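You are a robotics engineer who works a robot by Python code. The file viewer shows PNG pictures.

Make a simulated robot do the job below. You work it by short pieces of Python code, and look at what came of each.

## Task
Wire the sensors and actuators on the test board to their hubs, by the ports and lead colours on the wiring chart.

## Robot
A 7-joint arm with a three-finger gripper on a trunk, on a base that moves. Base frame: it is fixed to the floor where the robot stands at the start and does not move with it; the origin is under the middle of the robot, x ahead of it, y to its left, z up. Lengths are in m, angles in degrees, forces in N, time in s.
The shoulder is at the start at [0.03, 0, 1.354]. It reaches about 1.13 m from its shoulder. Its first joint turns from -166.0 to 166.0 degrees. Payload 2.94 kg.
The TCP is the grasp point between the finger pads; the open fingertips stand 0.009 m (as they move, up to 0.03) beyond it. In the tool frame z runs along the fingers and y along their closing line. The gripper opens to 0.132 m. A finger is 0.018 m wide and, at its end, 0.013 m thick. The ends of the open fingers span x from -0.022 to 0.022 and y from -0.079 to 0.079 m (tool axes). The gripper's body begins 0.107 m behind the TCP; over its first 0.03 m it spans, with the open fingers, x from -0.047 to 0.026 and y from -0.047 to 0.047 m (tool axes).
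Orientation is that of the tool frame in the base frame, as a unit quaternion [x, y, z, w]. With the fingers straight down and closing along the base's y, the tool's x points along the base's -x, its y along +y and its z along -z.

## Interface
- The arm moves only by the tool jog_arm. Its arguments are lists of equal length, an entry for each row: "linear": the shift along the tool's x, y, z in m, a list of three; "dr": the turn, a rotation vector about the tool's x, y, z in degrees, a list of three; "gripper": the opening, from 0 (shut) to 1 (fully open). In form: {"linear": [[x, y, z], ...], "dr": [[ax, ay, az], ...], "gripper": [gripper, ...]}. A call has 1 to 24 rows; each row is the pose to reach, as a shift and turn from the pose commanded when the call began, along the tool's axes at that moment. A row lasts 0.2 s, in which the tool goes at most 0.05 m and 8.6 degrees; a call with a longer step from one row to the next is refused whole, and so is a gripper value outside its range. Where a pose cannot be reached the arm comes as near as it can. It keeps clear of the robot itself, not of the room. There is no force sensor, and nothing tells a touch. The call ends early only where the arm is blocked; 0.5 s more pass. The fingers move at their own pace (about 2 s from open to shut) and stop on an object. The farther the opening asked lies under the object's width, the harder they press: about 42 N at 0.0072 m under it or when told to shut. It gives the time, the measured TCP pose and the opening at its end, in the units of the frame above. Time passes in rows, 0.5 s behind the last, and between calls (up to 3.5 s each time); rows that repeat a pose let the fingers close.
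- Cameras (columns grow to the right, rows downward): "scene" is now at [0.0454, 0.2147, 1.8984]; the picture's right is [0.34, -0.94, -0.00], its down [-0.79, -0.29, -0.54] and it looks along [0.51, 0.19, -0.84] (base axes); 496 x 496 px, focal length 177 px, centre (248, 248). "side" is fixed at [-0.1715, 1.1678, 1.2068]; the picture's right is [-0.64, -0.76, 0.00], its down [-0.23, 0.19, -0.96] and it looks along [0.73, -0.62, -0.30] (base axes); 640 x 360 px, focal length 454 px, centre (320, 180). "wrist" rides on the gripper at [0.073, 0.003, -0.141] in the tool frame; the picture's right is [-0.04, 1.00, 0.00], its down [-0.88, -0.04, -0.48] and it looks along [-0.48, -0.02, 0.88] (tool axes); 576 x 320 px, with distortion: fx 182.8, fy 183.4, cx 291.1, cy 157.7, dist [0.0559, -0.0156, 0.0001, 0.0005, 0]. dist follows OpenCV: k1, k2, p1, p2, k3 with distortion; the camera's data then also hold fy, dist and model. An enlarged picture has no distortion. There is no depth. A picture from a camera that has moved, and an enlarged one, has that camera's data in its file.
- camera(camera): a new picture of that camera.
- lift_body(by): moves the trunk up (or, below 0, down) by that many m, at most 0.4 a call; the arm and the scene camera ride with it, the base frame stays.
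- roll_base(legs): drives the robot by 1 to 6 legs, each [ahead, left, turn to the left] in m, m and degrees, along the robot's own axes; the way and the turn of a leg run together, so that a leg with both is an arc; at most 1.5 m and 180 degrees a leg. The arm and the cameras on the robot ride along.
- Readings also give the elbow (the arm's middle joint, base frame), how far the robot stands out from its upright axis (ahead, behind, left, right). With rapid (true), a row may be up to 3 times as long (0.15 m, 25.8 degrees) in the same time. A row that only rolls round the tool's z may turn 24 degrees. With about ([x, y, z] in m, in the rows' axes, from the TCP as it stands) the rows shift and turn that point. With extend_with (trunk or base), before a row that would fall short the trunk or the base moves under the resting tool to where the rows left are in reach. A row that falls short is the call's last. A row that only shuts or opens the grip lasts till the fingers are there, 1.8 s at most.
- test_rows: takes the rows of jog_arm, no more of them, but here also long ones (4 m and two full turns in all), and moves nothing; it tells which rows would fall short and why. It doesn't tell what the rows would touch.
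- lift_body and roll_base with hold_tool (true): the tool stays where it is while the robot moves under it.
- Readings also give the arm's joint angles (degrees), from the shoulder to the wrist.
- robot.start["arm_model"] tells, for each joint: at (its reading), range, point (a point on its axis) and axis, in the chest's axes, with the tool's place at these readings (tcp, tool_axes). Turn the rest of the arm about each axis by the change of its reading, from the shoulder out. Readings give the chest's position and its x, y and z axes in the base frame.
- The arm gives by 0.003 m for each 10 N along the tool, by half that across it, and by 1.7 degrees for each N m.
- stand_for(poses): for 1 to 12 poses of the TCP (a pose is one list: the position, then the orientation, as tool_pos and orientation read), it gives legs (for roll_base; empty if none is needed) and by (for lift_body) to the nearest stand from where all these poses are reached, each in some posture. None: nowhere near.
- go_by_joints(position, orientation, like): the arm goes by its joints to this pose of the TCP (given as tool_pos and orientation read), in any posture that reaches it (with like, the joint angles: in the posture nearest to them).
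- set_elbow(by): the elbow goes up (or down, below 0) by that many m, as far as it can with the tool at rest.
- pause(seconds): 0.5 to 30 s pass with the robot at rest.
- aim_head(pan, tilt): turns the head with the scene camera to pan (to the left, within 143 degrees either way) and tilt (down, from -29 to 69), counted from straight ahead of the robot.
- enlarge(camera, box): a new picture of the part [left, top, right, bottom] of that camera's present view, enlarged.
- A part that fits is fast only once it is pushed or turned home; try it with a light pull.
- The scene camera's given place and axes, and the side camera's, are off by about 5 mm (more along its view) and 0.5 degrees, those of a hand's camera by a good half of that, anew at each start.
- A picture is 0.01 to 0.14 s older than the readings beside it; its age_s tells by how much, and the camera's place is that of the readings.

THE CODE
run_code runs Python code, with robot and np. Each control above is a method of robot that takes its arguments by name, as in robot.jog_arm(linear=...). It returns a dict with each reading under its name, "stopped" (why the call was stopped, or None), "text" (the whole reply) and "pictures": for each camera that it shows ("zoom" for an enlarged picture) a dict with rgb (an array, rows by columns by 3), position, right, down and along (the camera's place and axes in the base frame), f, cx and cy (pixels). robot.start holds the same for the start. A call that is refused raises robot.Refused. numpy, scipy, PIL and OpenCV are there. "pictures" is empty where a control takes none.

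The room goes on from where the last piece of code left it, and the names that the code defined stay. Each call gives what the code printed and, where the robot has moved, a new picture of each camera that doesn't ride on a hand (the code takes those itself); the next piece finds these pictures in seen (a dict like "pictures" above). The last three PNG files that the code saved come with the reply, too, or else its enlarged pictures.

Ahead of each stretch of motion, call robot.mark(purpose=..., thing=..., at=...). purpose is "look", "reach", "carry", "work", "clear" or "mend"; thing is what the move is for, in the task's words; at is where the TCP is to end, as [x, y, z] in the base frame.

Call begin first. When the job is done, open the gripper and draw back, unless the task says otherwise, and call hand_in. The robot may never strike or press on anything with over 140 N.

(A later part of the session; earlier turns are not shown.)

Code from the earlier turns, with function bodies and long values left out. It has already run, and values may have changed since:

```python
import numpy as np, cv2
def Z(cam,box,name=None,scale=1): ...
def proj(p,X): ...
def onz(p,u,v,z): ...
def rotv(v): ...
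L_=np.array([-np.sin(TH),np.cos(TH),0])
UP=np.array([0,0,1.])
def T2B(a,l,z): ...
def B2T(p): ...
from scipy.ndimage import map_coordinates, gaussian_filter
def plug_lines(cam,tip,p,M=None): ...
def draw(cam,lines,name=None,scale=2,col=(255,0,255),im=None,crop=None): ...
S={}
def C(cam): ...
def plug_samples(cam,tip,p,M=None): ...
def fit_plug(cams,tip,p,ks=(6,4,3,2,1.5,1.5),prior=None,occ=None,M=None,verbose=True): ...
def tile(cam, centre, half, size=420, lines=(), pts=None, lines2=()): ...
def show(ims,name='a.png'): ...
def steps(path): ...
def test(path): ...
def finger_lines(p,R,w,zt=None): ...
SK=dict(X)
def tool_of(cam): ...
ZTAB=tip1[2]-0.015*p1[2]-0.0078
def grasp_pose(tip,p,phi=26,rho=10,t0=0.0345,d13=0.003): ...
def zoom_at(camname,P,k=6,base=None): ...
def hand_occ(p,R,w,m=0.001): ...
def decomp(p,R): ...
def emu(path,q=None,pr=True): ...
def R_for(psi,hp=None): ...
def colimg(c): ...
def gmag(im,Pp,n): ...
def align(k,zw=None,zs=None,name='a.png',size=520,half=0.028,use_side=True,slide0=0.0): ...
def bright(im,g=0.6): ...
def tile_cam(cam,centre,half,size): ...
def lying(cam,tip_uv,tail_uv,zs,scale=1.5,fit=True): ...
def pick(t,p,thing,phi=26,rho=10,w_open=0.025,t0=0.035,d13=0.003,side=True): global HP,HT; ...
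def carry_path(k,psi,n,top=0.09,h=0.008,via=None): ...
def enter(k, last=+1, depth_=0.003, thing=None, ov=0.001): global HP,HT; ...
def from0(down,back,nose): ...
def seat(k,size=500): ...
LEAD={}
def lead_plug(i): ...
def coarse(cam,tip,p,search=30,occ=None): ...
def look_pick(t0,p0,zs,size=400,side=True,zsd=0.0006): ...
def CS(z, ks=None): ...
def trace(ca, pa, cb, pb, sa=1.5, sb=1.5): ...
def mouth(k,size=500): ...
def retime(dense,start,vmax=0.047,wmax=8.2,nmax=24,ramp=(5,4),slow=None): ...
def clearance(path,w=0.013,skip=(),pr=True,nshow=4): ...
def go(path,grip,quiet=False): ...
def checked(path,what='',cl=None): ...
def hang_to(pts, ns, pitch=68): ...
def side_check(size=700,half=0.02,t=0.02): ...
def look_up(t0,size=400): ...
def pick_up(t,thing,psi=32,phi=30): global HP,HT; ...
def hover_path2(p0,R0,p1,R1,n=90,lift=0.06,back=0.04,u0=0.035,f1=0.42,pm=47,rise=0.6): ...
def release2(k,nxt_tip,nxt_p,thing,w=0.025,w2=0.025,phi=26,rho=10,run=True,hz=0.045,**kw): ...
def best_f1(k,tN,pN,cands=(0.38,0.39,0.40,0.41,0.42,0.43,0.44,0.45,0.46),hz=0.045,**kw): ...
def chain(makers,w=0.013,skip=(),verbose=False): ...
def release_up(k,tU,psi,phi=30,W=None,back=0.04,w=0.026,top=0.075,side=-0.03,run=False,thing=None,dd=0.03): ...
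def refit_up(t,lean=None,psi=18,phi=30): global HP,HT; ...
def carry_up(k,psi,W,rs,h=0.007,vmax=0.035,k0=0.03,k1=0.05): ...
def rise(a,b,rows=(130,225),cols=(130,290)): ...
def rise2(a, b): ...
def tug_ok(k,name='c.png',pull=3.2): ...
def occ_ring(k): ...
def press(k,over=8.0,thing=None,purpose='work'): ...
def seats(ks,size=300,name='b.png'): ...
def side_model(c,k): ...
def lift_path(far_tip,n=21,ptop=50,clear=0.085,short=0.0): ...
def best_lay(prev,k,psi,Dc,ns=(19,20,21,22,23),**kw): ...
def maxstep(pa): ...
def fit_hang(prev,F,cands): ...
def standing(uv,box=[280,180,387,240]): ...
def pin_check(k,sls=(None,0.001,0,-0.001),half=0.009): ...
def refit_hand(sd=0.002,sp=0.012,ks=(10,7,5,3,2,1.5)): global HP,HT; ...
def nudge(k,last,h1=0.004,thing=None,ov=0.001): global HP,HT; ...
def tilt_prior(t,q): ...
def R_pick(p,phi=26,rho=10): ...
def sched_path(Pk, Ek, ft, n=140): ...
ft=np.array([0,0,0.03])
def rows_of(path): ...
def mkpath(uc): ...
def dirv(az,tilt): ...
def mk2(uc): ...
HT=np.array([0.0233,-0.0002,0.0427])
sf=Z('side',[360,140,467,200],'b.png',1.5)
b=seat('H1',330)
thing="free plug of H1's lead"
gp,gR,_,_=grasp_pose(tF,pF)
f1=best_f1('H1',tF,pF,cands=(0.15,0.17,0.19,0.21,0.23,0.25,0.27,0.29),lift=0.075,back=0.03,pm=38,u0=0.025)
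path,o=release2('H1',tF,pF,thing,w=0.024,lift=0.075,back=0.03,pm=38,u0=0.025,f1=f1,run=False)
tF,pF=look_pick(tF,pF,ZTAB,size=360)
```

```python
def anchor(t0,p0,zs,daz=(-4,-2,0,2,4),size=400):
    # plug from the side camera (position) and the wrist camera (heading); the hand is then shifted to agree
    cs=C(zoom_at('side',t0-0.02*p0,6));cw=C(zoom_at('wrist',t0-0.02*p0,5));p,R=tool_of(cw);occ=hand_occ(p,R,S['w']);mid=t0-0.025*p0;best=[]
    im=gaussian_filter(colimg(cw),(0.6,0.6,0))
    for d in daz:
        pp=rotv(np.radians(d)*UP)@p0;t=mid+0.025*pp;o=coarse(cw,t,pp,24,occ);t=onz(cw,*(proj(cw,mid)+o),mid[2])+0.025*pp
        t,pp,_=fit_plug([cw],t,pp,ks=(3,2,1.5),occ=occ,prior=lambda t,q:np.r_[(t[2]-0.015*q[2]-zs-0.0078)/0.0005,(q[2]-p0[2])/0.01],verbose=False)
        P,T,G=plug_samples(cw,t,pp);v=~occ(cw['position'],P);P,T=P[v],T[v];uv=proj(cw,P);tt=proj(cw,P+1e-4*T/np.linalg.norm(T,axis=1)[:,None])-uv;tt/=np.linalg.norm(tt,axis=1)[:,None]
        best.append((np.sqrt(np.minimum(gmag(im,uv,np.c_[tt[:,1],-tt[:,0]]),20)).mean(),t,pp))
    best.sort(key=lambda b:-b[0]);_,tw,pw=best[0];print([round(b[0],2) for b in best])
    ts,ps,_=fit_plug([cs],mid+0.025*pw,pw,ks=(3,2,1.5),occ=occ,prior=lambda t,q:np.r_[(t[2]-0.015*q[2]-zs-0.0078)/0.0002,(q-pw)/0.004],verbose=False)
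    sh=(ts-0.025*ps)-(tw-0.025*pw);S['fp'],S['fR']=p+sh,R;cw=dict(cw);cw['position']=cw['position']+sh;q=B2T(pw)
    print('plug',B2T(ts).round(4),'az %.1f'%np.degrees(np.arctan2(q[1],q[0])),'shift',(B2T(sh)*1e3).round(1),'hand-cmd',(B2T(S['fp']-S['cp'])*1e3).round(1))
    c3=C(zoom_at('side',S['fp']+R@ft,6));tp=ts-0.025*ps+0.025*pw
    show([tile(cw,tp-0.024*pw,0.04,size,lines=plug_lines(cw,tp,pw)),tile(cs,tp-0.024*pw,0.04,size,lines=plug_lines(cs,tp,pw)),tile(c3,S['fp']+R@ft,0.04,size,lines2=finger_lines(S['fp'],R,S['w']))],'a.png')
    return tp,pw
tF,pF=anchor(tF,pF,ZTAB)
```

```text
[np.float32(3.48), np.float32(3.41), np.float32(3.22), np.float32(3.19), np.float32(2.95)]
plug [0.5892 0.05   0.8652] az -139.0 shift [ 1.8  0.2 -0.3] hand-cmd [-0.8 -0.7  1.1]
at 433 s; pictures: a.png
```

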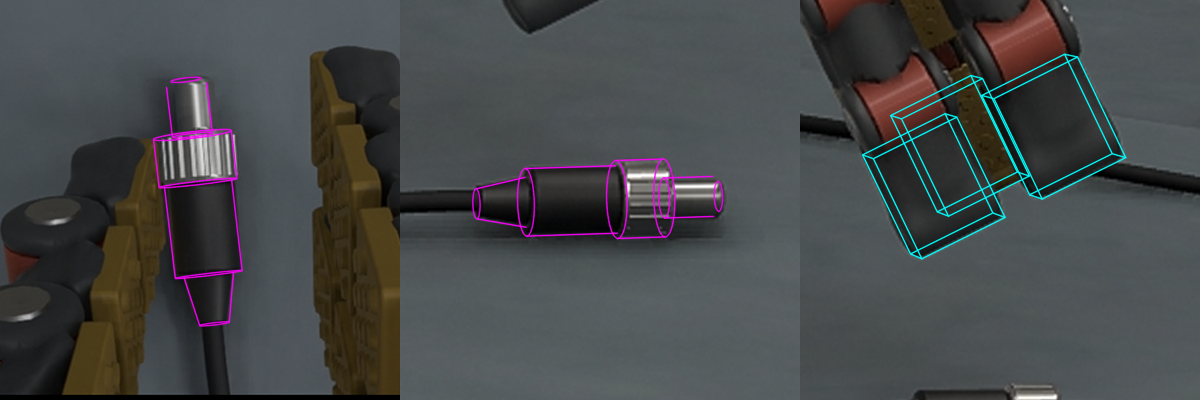

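```python
pick(tF,pF,thing,d13=0.0037)
show([refit_hand(ks=(5,3,2,1.5))],'b.png')
for psi in (10,20,30):
    Rh=R_for(psi);print(psi,end=' ');clearance([(SK['Q2']-0.011*UP-Rh@HT,Rh)],0.022,skip=('ringQ2',),nshow=3)
res=[]
for n in (20,21,22,23):
    pa=carry_path('Q2',18,n,top=0.055,h=0.008,via=T2B(0.585,0.19,0));o=emu(pa,pr=False);res.append((np.abs(o[:,5]).min().round(1),n,np.round(steps(pa),3)))
print(res)
```

```text
t 435.7 w 0.0137 q [ 36.1  71.4  15.8  43.6 -16.6  73.2 -49. ] tcp [0.6228 0.0717 0.8932] err mm [ 0.5 -1.1  2.4] deg [ 0.24  0.18 -0.13]
station Q4 Q3 [0.2 2.3 0.1] [-0.   -0.02  0.02] max 0.07
moved [-0.4  0.7  0.4] in hand [25.9  0.4 42.4] [0.897 0.012 0.442] plan [24.1  0.  41.1] [0.899 0.    0.438]
in hand [25.8  0.4 42.3] [0.906 0.014 0.424]
10 clear: fingers-hubQ 5 mm @0; fingers-ringQ4 7 mm @0; fingers-plugQ1 11 mm @0
20 clear: fingers-hubQ 5 mm @0; fingers-ringQ4 6 mm @0; fingers-plugQ1 10 mm @0
30 clear: fingers-hubQ 5 mm @0; fingers-ringQ4 6 mm @0; fingers-plugQ1 11 mm @0
[(np.float64(2.1), 20, array([0.035, 9.871])), (np.float64(2.9), 21, array([0.033, 9.322])), (np.float64(2.1), 22, array([0.032, 8.959])), (np.float64(2.5), 23, array([0.03 , 8.606]))]
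at 436 s; pictures: scene, side, a.png, b.png
```

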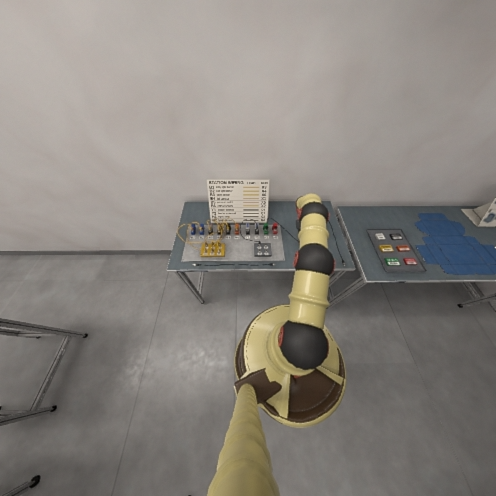

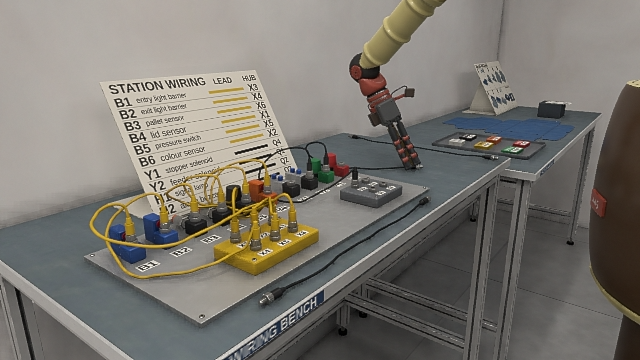

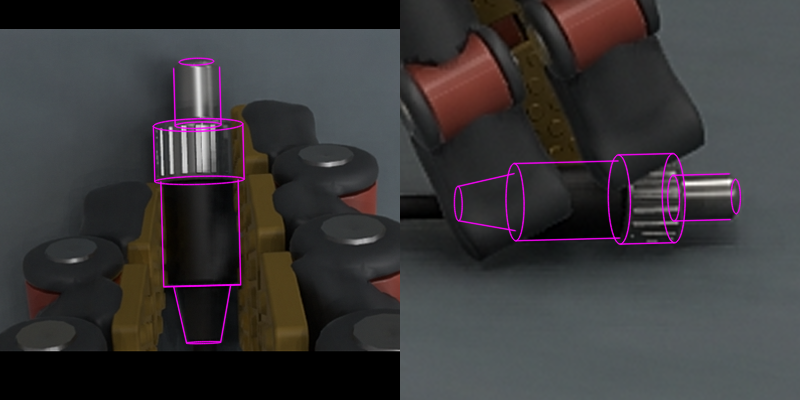

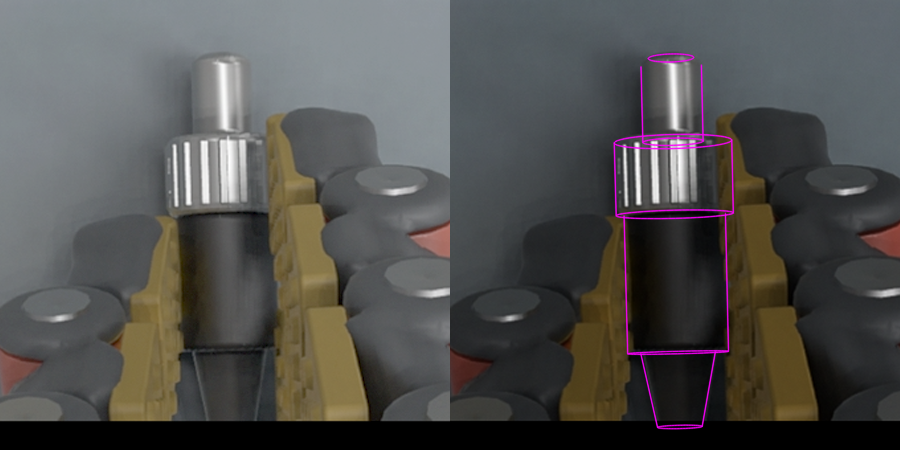

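```python
def carry_lying(k,psi,mid,h=0.008,pc=69,ucs=np.arange(0.40,0.56,0.01)):
    Rh=R_for(psi);P1=SK[k]+h*UP;p1=P1-Rh@HT;P0=S['cp']+S['cR']@HT
    e0=np.array(decomp(S['cp'],S['cR']));e1=np.array(decomp(p1,Rh))
    def mk(uc):
        Pk=[(0,P0),(0.08,P0+0.03*UP)]+mid+[(0.92,P1+0.016*UP),(1,P1)]
        Ek=[(0,e0),(0.03,e0),(uc-0.1,(pc+13,0,0.25*e0[2])),(uc+0.1,(pc-15,0,0.05*e0[2])),(0.92,e1),(1,e1)]
        d=sched_path(Pk,Ek,HT);d[-1]=(p1,Rh);return retime(d,(S['cp'],S['cR']),ramp=(3,4),vmax=0.035)
    res=[]
    for uc in ucs:
        pa=mk(uc);o=emu(pa,pr=False);res.append((min(np.abs(o[:,5]).min().round(1),5)-0.3*len(pa),uc.round(3),len(pa),np.abs(o[:,5]).min().round(1)))
    res.sort(reverse=True);print(res[:3]);return mk(res[0][1])
pa=carry_lying('Q2',18,[(0.3,T2B(0.585,0.10,0.935)),(0.6,T2B(0.585,0.22,0.945)),(0.82,SK['Q2']+T2B(-0.002,-0.015,0.036))])
P=chain([lambda:pa],verbose=True);checked(pa)
assert clearance(pa,0.013,pr=False)>0.005
robot.mark(purpose='carry',thing=thing+' to Q2',at=pa[-1][0].tolist());go(pa,0)
align('Q2',size=500,half=0.026,slide0=-0.003)
a=Z('side',[290,120,470,221],'b.png',1.6)
```

```text
[(np.float64(-2.3), np.float64(0.4), 21, np.float64(4.0)), (np.float64(-2.5), np.float64(0.56), 20, np.float64(3.5)), (np.float64(-2.5), np.float64(0.41), 21, np.float64(3.8))]
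-- 21 [0.033 7.871]
max dq [ 2.  5.  3.  6.  5. 13.  5.] min [ 31.  23.  12.  45. -26. -70. -49.] max [ 41.  74.  48. 106.   1.  74.   1.] end [ 32.  39.  48.  99. -26. -70.  -4.   0.] err 0.0
   min|J6| 4.0
clear: fingers-table 4 mm @0; fingers-plugQ1 17 mm @20; fingers-ringQ2 17 mm @20; fingers-hubQ 25 mm @20
[0.587 0.049 0.87 ] [114.  16. -54.] [ 36.  74.  12.  45. -17.  74. -49.   0.]
[0.587 0.049 0.887] [113.  16. -53.] [ 36.  71.  13.  47. -17.  73. -48.   0.]
[0.587 0.05  0.9  ] [110.  14. -48.] [ 37.  66.  15.  50. -15.  69. -43.   0.]
[0.587 0.053 0.907] [107.  11. -43.] [ 38.  62.  17.  54. -12.  65. -38.   0.]
[0.587 0.058 0.914] [103.   9. -38.] [ 39.  57.  19.  58. -10.  59. -33.   0.]
[0.587 0.064 0.919] [100.   7. -33.] [ 40.  53.  21.  62.  -8.  54. -28.   0.]
[0.586 0.072 0.924] [ 96.   4. -27.] [ 40.  49.  23.  66.  -6.  47. -23.   0.]
[0.586 0.081 0.929] [ 91.   2. -22.] [ 41.  44.  25.  71.  -4.  40. -19.   0.]
[0.585 0.091 0.933] [ 86.   0. -16.] [ 41.  39.  28.  76.  -1.  32. -16.   0.]
[0.585 0.106 0.936] [ 79.  -0. -12.] [ 40.  34.  31.  83.  -0.  21. -12.   0.]
[0.584 0.123 0.939] [72. -0. -8.] [39. 29. 34. 89. -0.  9. -8.  0.]
[0.584 0.143 0.941] [64. -0. -5.] [37. 26. 37. 95.  1. -4. -6.  0.]
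[0.583 0.167 0.943] [56. -0. -3.] [ 35.  24.  40. 100.   0. -18.  -3.   0.]
[0.584 0.199 0.945] [49. -1. -3.] [ 33.  23.  42. 104.  -2. -30.  -1.   0.]
[0.586 0.229 0.945] [43. -5. -5.] [ 32.  24.  44. 106.  -7. -41.   1.   0.]
[0.589 0.259 0.943] [ 38. -10.  -7.] [ 31.  26.  46. 106. -13. -50.   1.   0.]
[0.593 0.29  0.94 ] [ 34. -15.  -9.] [ 31.  29.  47. 105. -18. -58.   0.   0.]
[0.597 0.316 0.935] [ 30. -21. -12.] [ 31.  32.  48. 103. -23. -65.  -2.   0.]
[0.599 0.331 0.922] [ 28. -25. -13.] [ 32.  36.  48. 101. -26. -70.  -4.   0.]
[0.599 0.331 0.91 ] [ 28. -25. -13.] [ 32.  38.  48.  99. -26. -70.  -4.   0.]
[0.599 0.331 0.906] [ 28. -25. -13.] [ 32.  39.  48.  99. -26. -70.  -4.   0.]
 21 [0.033 7.871] every row is in reach
Traceback (most recent call last):
  File "code192", line 14, in <module>
    assert clearance(pa,0.013,pr=False)>0.005
           ^^^^^^^^^^^^^^^^^^^^^^^^^^^^^^^^^^
AssertionError
at 436 s; pictures: scene, side
```

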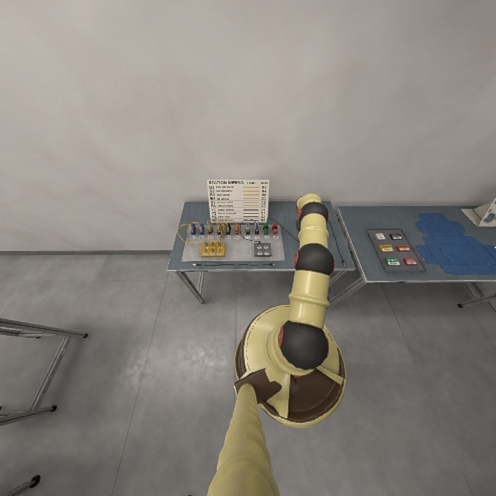

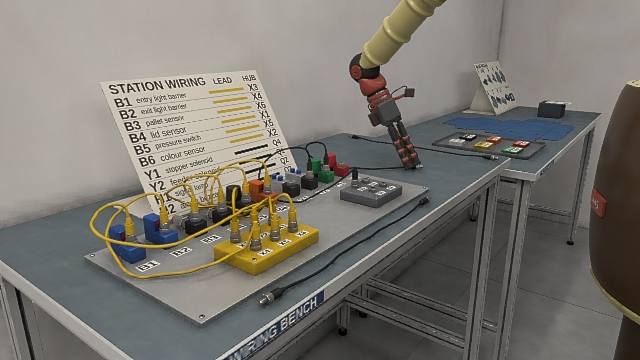

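```python
assert clearance(pa[1:],0.013,pr=False)>0.005
robot.mark(purpose='carry',thing=thing+' to Q2',at=pa[-1][0].tolist());go(pa,0)
align('Q2',size=500,half=0.026,slide0=-0.003)
a=Z('side',[290,120,470,221],'b.png',1.6)
```

```text
t 440.2 w 0.0128 q [ 31.5  26.8  66.6  87.  -27.3 -65.9  -1. ] tcp [0.5714 0.3231 0.9506] err mm [-1.3  0.2  2.9] deg [ 0.26 -0.17 -0.14]
in hand [25.9  0.5 41.7] [0.908 0.02  0.418] shift [ 0.1  0.1 -0.6] sock ok 0.86
side: slide -0.2 mm dz 0.2 score 4.70 (median 2.11), n 62
tip - socket (a,l,z) mm [-0.32  2.12  9.18] lean deg [-0.3  0.5] hand - cmd [0.1 2.1 0.9]
at 440 s; pictures: scene, side, a.png, b.png
```

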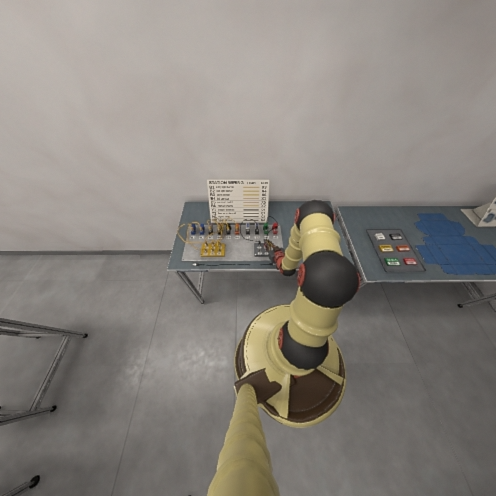

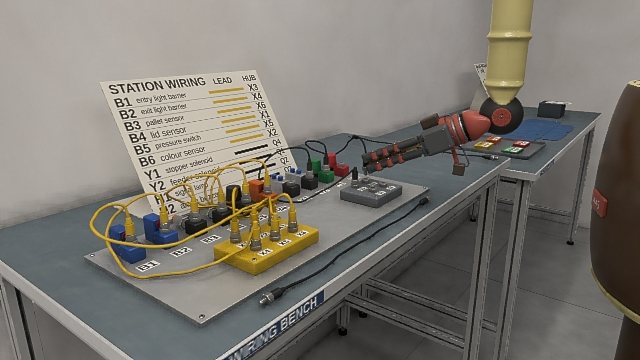

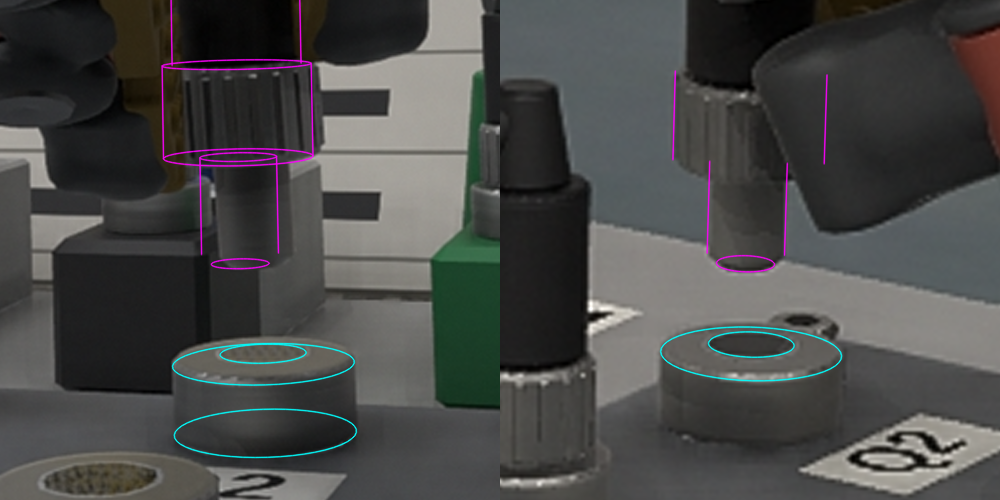

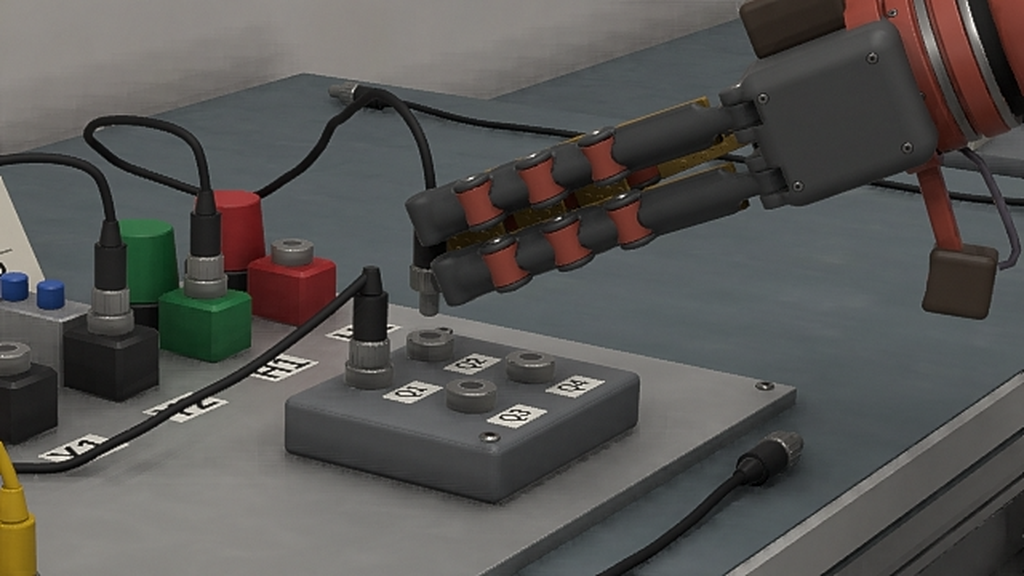

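```python
HT=np.array([0.0259,-0.0009,0.0417]);HP=np.array([0.908,-0.01,0.418]);HP/=np.linalg.norm(HP)
align('Q2',size=500,half=0.022,slide0=-0.001)
cw=S['cw'];ctr=S['tip']+0.012*UP
show([bright(tile(cw,ctr,0.022,520))[::-1,::-1],draw(dict(cw,**tile_cam(cw,ctr,0.022,520)),plug_lines(cw,S['tip'],S['pp'])[:6],scale=1,im=bright(tile(cw,ctr,0.022,520)).copy())[::-1,::-1]],'b.png')
```

```text
in hand [26.1 -1.1 41. ] [ 0.914 -0.013  0.406] shift [ 0.2 -0.2 -0.7] sock ok 0.88
side: slide 0.7 mm dz 0.0 score 4.67 (median 2.25), n 57
tip - socket (a,l,z) mm [0.24 0.66 9.11] lean deg [-0.4 -1.6] hand - cmd [0.9 2.3 0.7]
at 440 s; pictures: a.png, b.png
```

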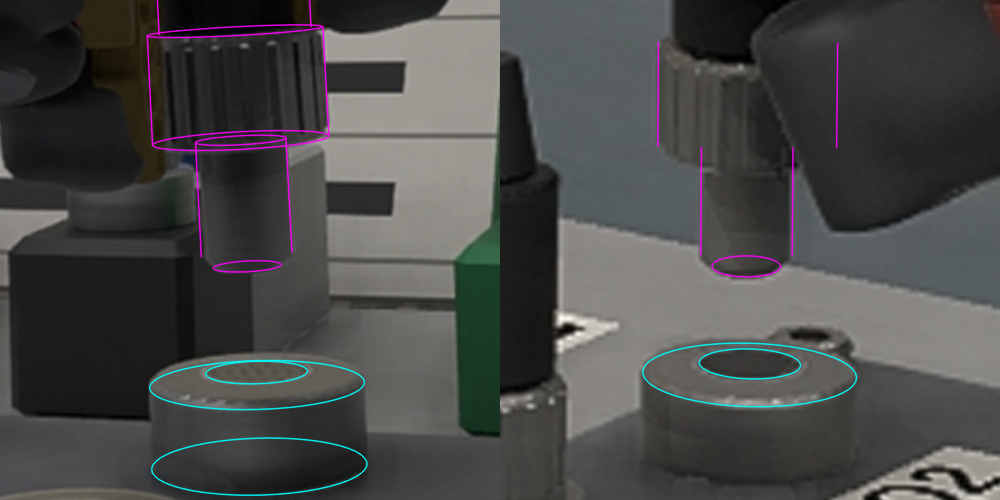

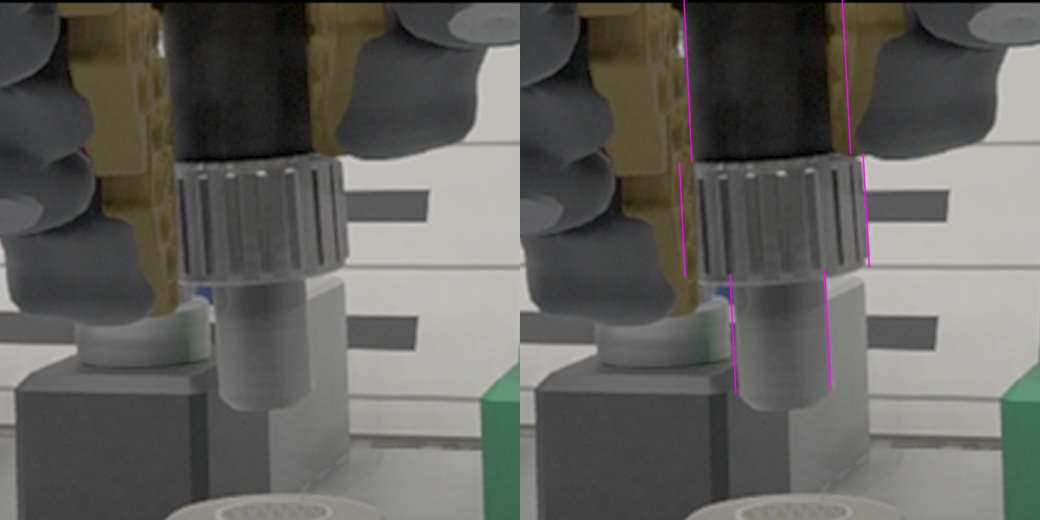

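```python
S['tip']=S['tip']-0.0002*L_
enter('Q2',last=-1,thing="black lead's plug into Q2")
show(mouth('Q2'),'a.png')
```

```text
aim fwd -0.3 left -0.5 (asked -0.4)
t 441.9 w 0.0128 q [ 32.4  29.3  67.   84.9 -28.6 -67.6  -0.2] tcp [0.5708 0.3203 0.9406] err mm [-1.3 -1.1  5.4] deg [ 0.   -0.41 -0.01]
  gauge: rock 3.7 mrad, nose-up 0.41 deg, lag fwd -1.1 left -1.3 up 5.4
at 442 s; pictures: scene, side, a.png
```

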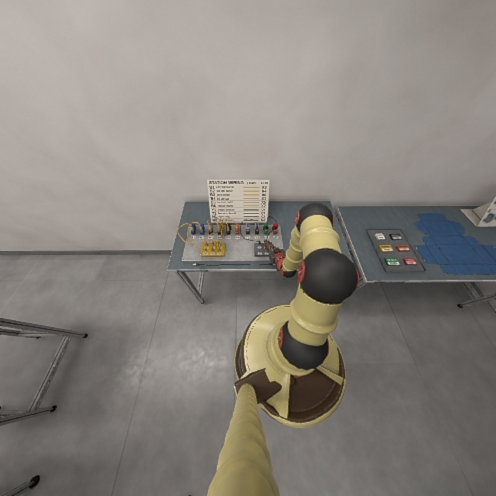

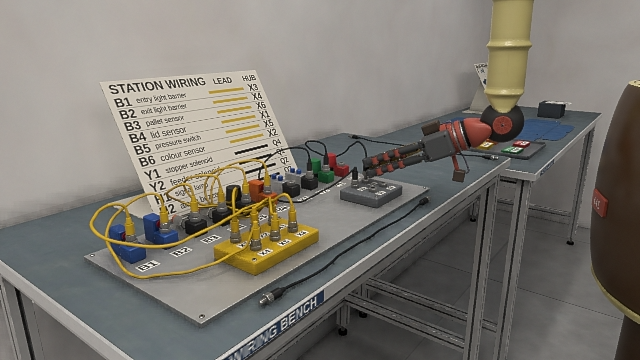

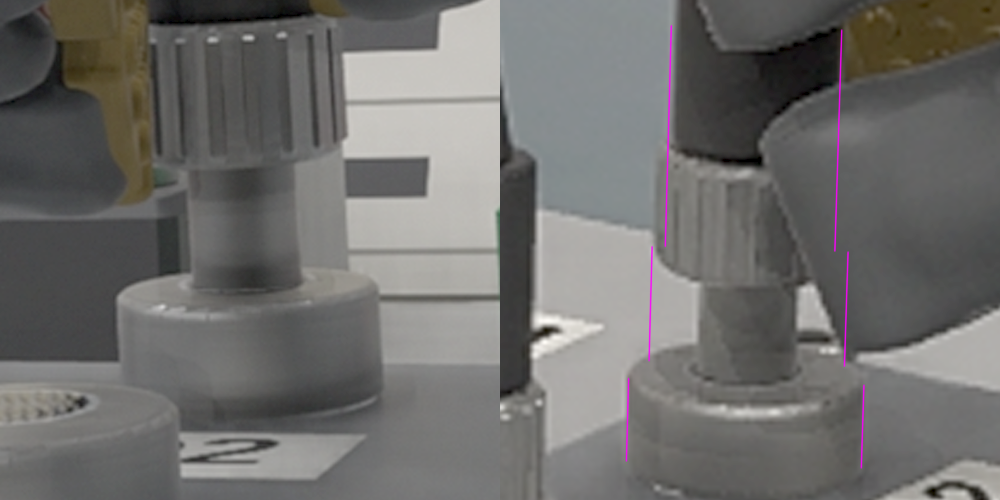

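```python
press('Q2',over=8,thing="black lead's plug into Q2")
show(seat('Q2'),'a.png')
```

```text
t 443.8 w 0.0128 q [ 32.4  31.2  67.2  83.3 -28.6 -68.3  -0.4] tcp [0.5718 0.3208 0.9298] err mm [ 2.1 -1.2 10.1] deg [ 0.22 -1.88  0.01]
  gauge: rock 1.9 mrad, nose-up 1.82 deg, lag fwd 2.2 left -0.9 up 10.1
at 444 s; pictures: scene, side, a.png
```

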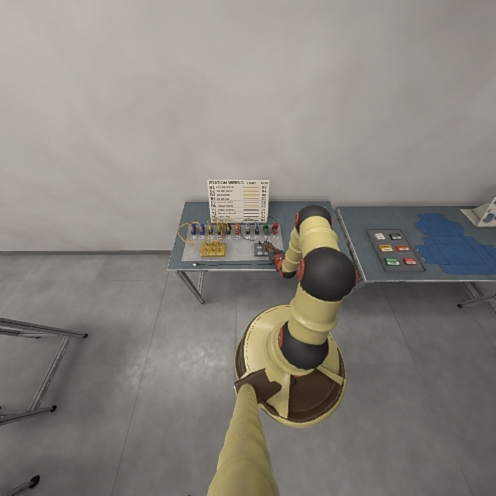

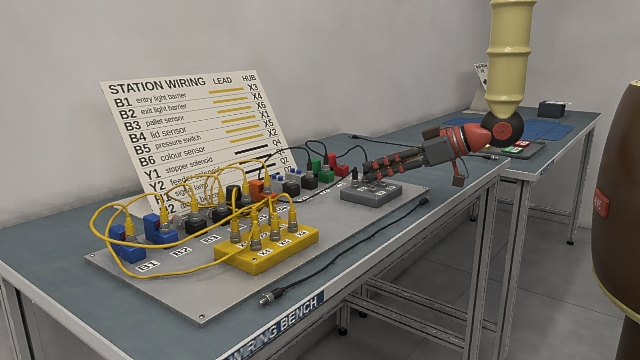

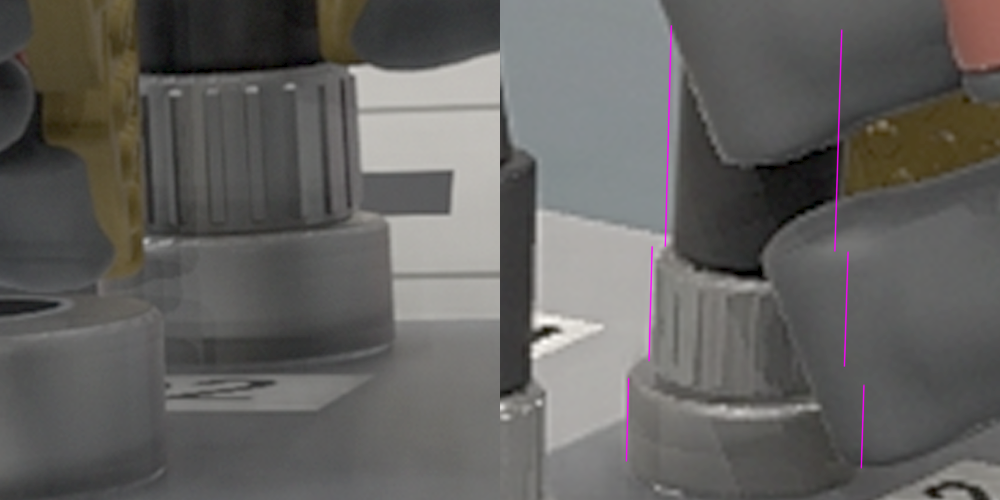

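```python
print(tug_ok('Q2',pull=2.9))
tN,pN=lead_plug(9)
f1=best_f1('Q2',tN,pN,cands=(0.17,0.19,0.21,0.23,0.25,0.27,0.29),lift=0.07,back=0.035,pm=44)
path,o=release2('Q2',tN,pN,thing,w=0.022,lift=0.07,back=0.035,pm=44,f1=f1,run=False)
gp,gR,_,_=grasp_pose(tN,pN);o=emu(path[2:]+[(gp,gR)]);print(test(path[-22:]+[(gp-0.003*UP,gR)]))
print(B2T(LEAD[9][1]))
```

```text
t 444.8 w 0.0128 q [ 32.3  30.5  67.1  83.9 -28.4 -67.7  -0.3] tcp [0.5729 0.3199 0.9289] err mm [ 0.5 -1.3 -1. ] deg [-0.03  0.28 -0.09]
  gauge: rock 4.3 mrad, nose-up -0.27 deg, lag fwd 0.7 left -1.2 up -1.0
rose: reading -0.9 mm, picture 0.2 mm
True
lead 9 [ 0.4514 -0.1632  0.8652] [-1.     0.009  0.013]
[(np.float64(-13.052228630289202), 0.29, 20, np.float64(2.9)), (np.float64(-13.567609471935885), 0.27, 20, np.float64(2.4)), (np.float64(-14.00951075545954), 0.25, 20, np.float64(2.0))]
20 [0.042 8.124] every row is in reach
max dq [ 4. 12.  6. 12.  7. 14.  6.] min [ 32.  17.   7.  38. -27. -74. -38.] max [ 61.  78.  51. 115.   0.  85.   2.] end [ 61.  78.   7.  38.  -9.  84. -38.   0.] err 0.3
clear: fingers-hubQ 7 mm @0; fingers-ringQ4 7 mm @0; fingers-plugQ1 13 mm @0; fingers-ringQ3 18 mm @0
max dq [ 4. 12.  6. 12.  7. 14.  6.] min [ 32.  17.   5.  34. -27. -74. -38.] max [ 61.  84.  51. 115.   0.  85.   2.] end [ 61.  84.   5.  34.  -9.  84. -38.   0.] err 0.3
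every row is in reach
[ 0.98420476 -0.16479643  0.86626296]
at 445 s; pictures: scene, side, c.png
```

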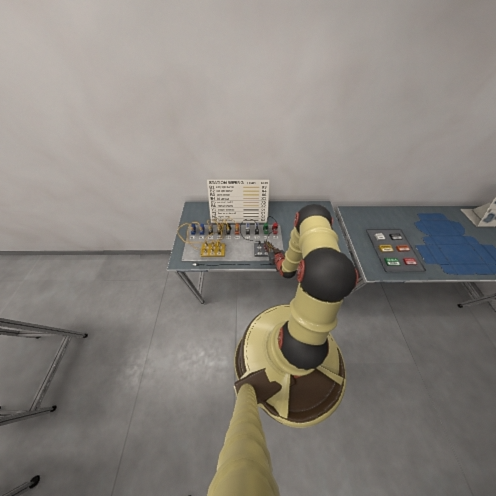

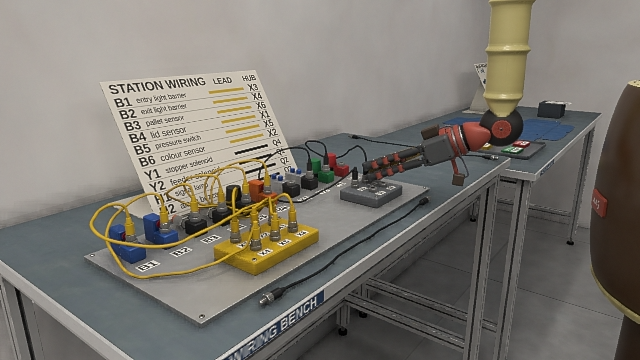

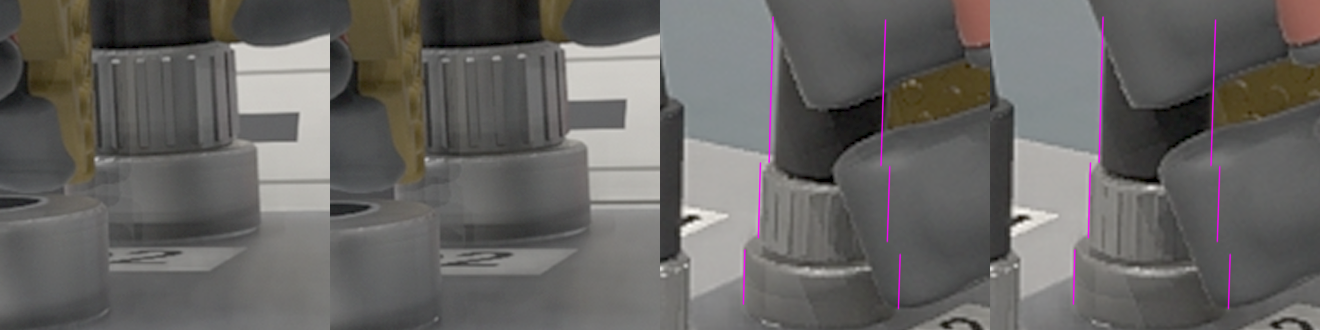

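```python
b=seat('Q2',330);print('creep',rise2(S['seat0'][0],b[0]))
thing='black lead for H2'
res=[]
for pm in (40,42,44,46,48):
    for f1 in (0.2,0.24,0.28,0.32):
        D=11-S['in0']['depth']*1e3;pn,Rn=from0(D,0,0);pa=retime(hover_path2(pn,Rn,gp+0.045*UP,gR,f1=f1,lift=0.07,back=0.035,pm=pm),(pn,Rn),ramp=(6,4));o=emu(pa,pr=False);res.append((min(np.abs(o[:,5]).min(),5.5)-0.8*len(pa),pm,f1,len(pa),np.abs(o[:,5]).min().round(1)))
res.sort(reverse=True);print(res[:3]);_,pm,f1,_,_=res[0]
release2('Q2',tN,pN,thing,w=0.022,lift=0.07,back=0.035,pm=pm,f1=f1)
tN,pN=anchor(tN,pN,ZTAB,daz=(-2,0,2))
seats(['Q2','Q1','H1'])
s=Z('scene',[235,205,315,270],'c.png',1.6)
```

```text
creep 0.19393939393939394
[(np.float64(-12.696724722573622), 42, 0.28, 20, np.float64(3.3)), (np.float64(-12.90955329822782), 46, 0.32, 20, np.float64(3.1)), (np.float64(-13.061948365748307), 40, 0.24, 20, np.float64(2.9))]
20 [0.041 8.172] every row is in reach
max dq [ 4. 12.  6. 12.  7. 14.  5.] min [ 31.  17.   7.  38. -27. -74. -38.] max [ 61.  78.  51. 115.   0.  85.   1.] end [ 61.  78.   7.  38.  -9.  84. -38.   0.] err 0.3
clear: fingers-hubQ 7 mm @0; fingers-ringQ4 7 mm @0; fingers-plugQ1 13 mm @0; fingers-ringQ3 18 mm @0
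t 451.6 w 0.0251 q [ 61.5  79.7   3.8  42.4  -9.2  80.5 -37.5] tcp [ 0.4914 -0.1661  0.9391] err mm [0.6 2.2 2.8] deg [ 0.08 -0.19 -0.11]
[np.float32(3.45), np.float32(3.45), np.float32(3.44)]
plug [ 0.4513 -0.163   0.8651] az 179.8 shift [ 0.1  0.1 -0.1] hand-cmd [1.1 3.4 0.9]
at 452 s; pictures: scene, side, a.png, b.png, c.png
```

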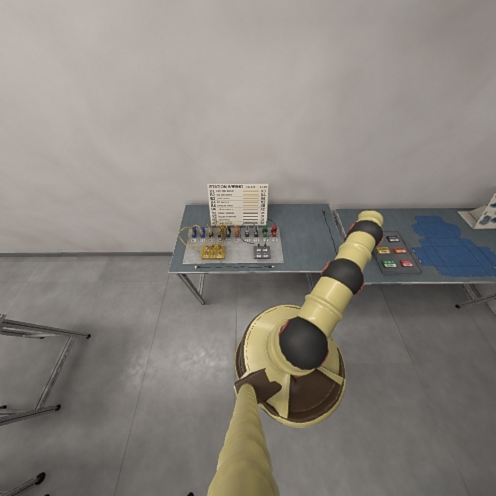

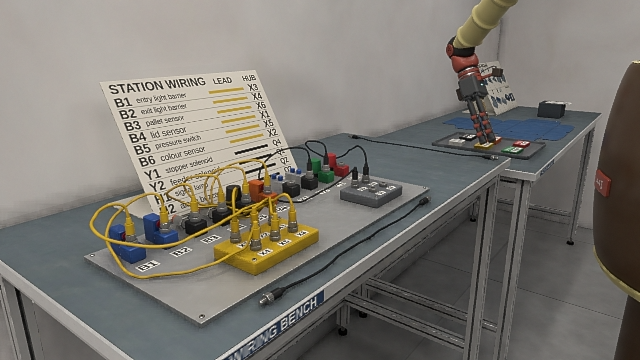

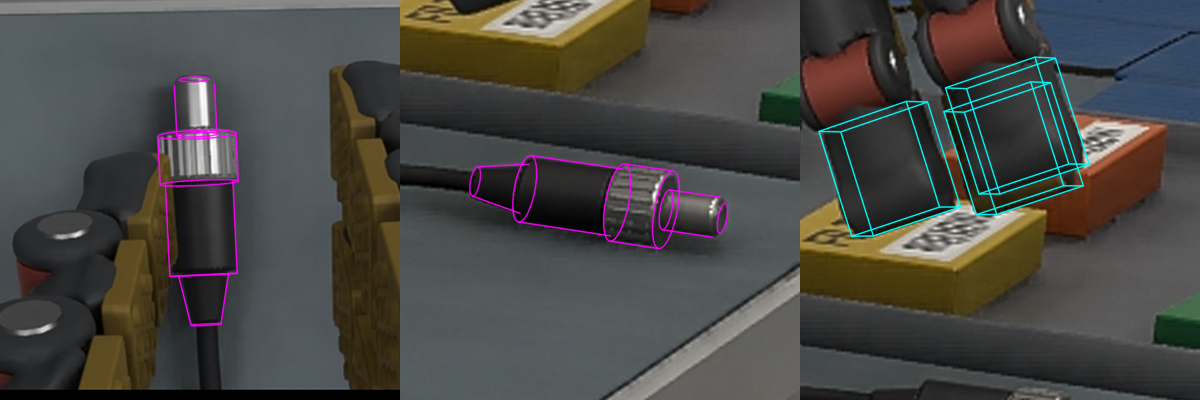

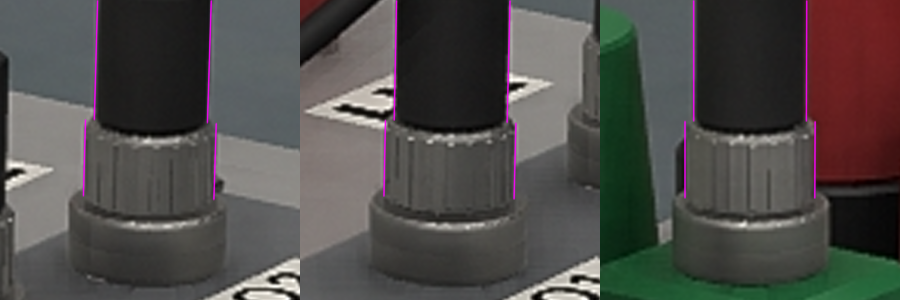

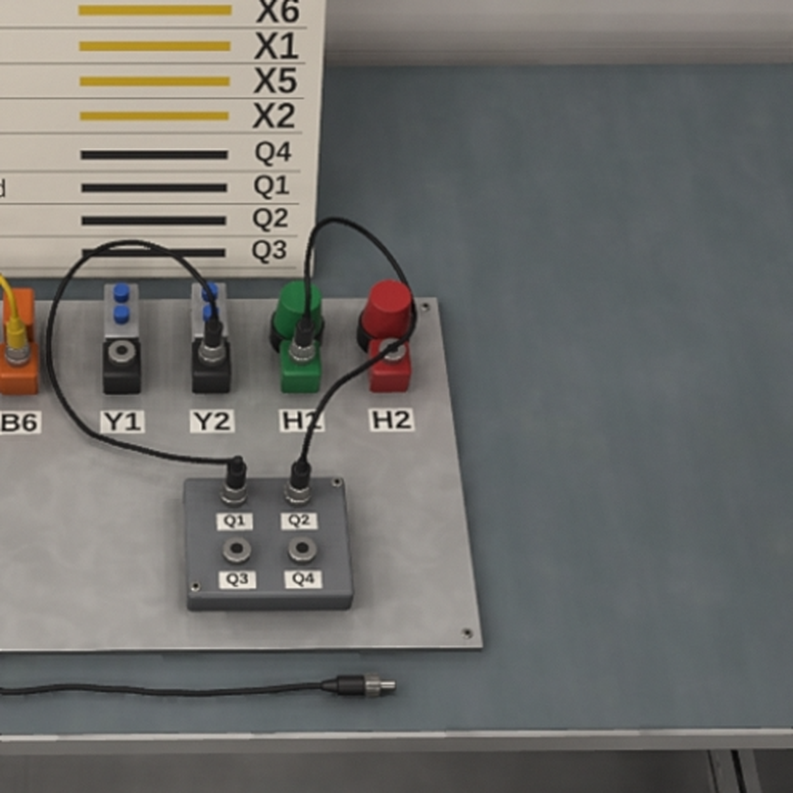

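```python
a=Z('side',[290,130,397,190],'a.png',1.6)
s=Z('scene',[255,218,295,258],'c.png',1.4)
```

```text
at 452 s; pictures: a.png, c.png
```

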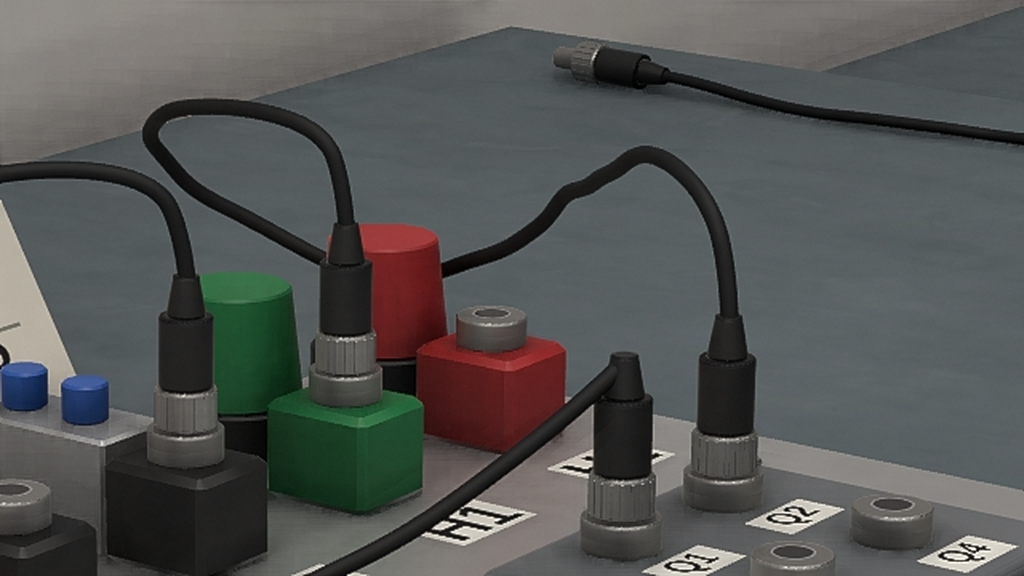

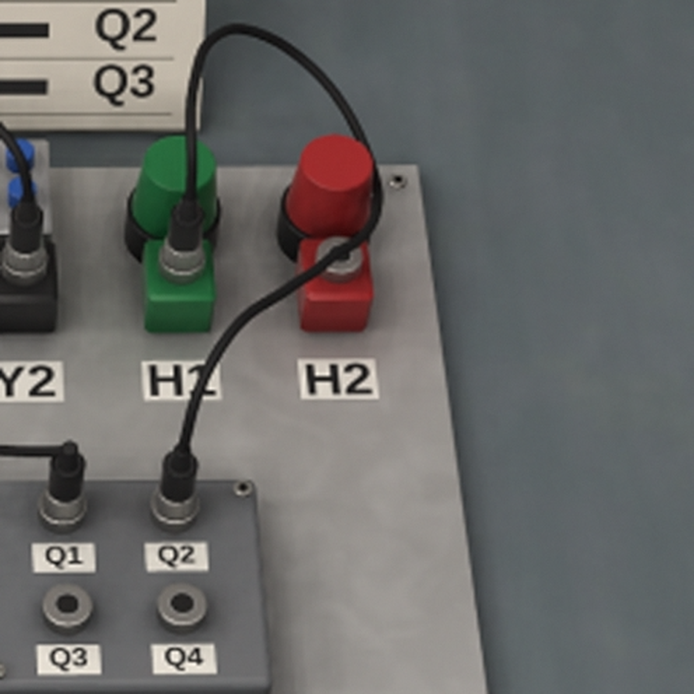

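```python
ca=C(a);cb=CS(s,ks=['Q3','Q4'])
pts=[(726,280),(715,225),(690,180),(645,153),(605,175),(570,195),(545,222),(510,246),(480,258),(447,268),(322,252),(260,222),(200,192),(160,155),(152,128),(190,107),(260,113),(325,150)]
sc=[(181,450),(190,410),(207,370),(235,325),(270,300),(310,275),(345,248),(370,228),(377,195),(366,150),(345,105),(310,65),(270,38),(238,29),(208,42),(194,80),(190,140),(190,195)]
T=trace(ca,pts,cb,sc,1.6,1.4);print(T.round(3))
```

```text
[[0.599 0.331 0.945 0.   ]
 [0.604 0.329 0.957 0.   ]
 [0.615 0.324 0.965 0.   ]
 [0.637 0.309 0.966 0.   ]
 [0.664 0.286 0.952 0.   ]
 [0.687 0.267 0.94  0.   ]
 [0.7   0.26  0.929 0.   ]
 [0.72  0.246 0.917 0.   ]
 [0.733 0.243 0.911 0.   ]
 [0.746 0.239 0.905 0.   ]
 [0.727 0.32  0.929 0.   ]
 [0.798 0.255 0.913 0.   ]
 [0.77  0.317 0.938 0.   ]
 [0.786 0.313 0.945 0.   ]
 [0.79  0.31  0.951 0.   ]
 [0.775 0.314 0.959 0.   ]
 [0.783 0.274 0.949 0.   ]
 [0.725 0.322 0.957 0.   ]]
at 452 s; pictures: none, as the robot has not moved
```

```python
pick(tN,pN,thing,d13=0.004)
show([refit_hand(ks=(4,3,2,1.5))],'b.png')
for psi in (0,5,10,15):
    Rh=R_for(psi);p1=SK['H2']-0.011*UP-Rh@HT;print(psi,end=' ');clearance([(p1,Rh)],0.022,skip=('ringH2','blkH2'),nshow=4)
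mk=[lambda:lift_path(LEAD[9][1],24,ptop=38,clear=0.06),lambda:hang_to([(0.555,0.115,0.925),(0.545,0.125,ZTAB),(0.545,0.125,ZTAB-0.012)],(13,3,1))]
P=chain(mk)
lay=best_lay(P,'H2',6,[(0.64,0.115),(0.75,0.145)],h=0.012)
_=chain([lambda:P[0],lambda:P[1],lambda:lay]);print(test(P[0]))
```

```text
t 454.7 w 0.0128 q [ 61.9  86.9   2.2  36.1  -9.2  81.2 -38.5] tcp [ 0.4909 -0.1704  0.8948] err mm [-0.1 -2.8  4.3] deg [0.44 0.1  0.09]
station  [0. 0. 0.] [0. 0. 0.] max 0.0
moved [ 0.5 -0.1  0.5] in hand [22.9  1.  42.8] [ 0.9   -0.004  0.436] plan [24.2  0.  40.8] [0.899 0.    0.438]
in hand [23.   1.1 42.5] [0.9   0.003 0.436]
0 clear: fingers-devH2 11 mm @0; fingers-plugQ2 24 mm @0; body-plugQ2 25 mm @0; fingers-devH1 25 mm @0
5 clear: fingers-devH2 11 mm @0; fingers-devH1 26 mm @0; fingers-blkH1 28 mm @0; fingers-plugH1 30 mm @0
10 clear: fingers-devH2 9 mm @0; fingers-devH1 27 mm @0; fingers-blkH1 30 mm @0; fingers-board 30 mm @0
15 clear: fingers-devH2 7 mm @0; fingers-devH1 28 mm @0; fingers-board 30 mm @0; fingers-blkH1 31 mm @0
-- 24 [0.039 7.719]
max dq [1. 5. 2. 4. 2. 8. 4.] min [ 48.  39.   5.  34.  -9.  14. -38.] max [61. 86. 17. 62. -0. 82.  0.] end [48. 51.  8. 47. -0. 22.  0.  0.] err 0.0
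   min|J6| 13.7
clear: fingers-table 8 mm @0; body-table 110 mm @0; fingers-board 349 mm @0; body-board 366 mm @0
-- 22 [0.037 2.424]
max dq [1. 5. 2. 5. 0. 2. 0.] min [ 40. -10.   9.  48.  -1.  21.   0.] max [ 48.  49.  27. 112.  -0.  35.   1.] end [ 40.  -9.  27. 112.  -1.  28.   1.   0.] err 0.0
   min|J6| 20.9
clear: fingers-chart 1000 mm @0; body-chart 1000 mm @0; camera-chart 1000 mm @0; wrist-chart 1000 mm @0
[(np.float64(4.2), 21), (np.float64(3.5), 22), (np.float64(1.6), 20), (np.float64(1.3), 19), (np.float64(0.7), 23)]
-- 24 [0.039 7.719]
max dq [1. 5. 2. 4. 2. 8. 4.] min [ 48.  39.   5.  34.  -9.  14. -38.] max [61. 86. 17. 62. -0. 82.  0.] end [48. 51.  8. 47. -0. 22.  0.  0.] err 0.0
   min|J6| 13.7
clear: fingers-table 8 mm @0; body-table 110 mm @0; fingers-board 349 mm @0; body-board 366 mm @0
-- 22 [0.037 2.424]
max dq [1. 5. 2. 5. 0. 2. 0.] min [ 40. -10.   9.  48.  -1.  21.   0.] max [ 48.  49.  27. 112.  -0.  35.   1.] end [ 40.  -9.  27. 112.  -1.  28.   1.   0.] err 0.0
   min|J6| 20.9
clear: fingers-chart 1000 mm @0; body-chart 1000 mm @0; camera-chart 1000 mm @0; wrist-chart 1000 mm @0
-- 21 [0.034 5.962]
max dq [ 1.  5.  2.  3.  5. 11.  5.] min [ 30.  -9.  27.  85. -16. -59.  -2.] max [ 40.  48.  41. 113.   2.  28.   3.] end [ 31.  48.  41.  85. -16. -59.   1.   0.] err 0.2
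   min|J6| 4.2
clear: fingers-ringH2 19 mm @20; fingers-devH2 20 mm @20; fingers-blkH2 27 mm @20; fingers-devH1 37 mm @20
every row is in reach
at 455 s; pictures: scene, side, a.png, b.png
```

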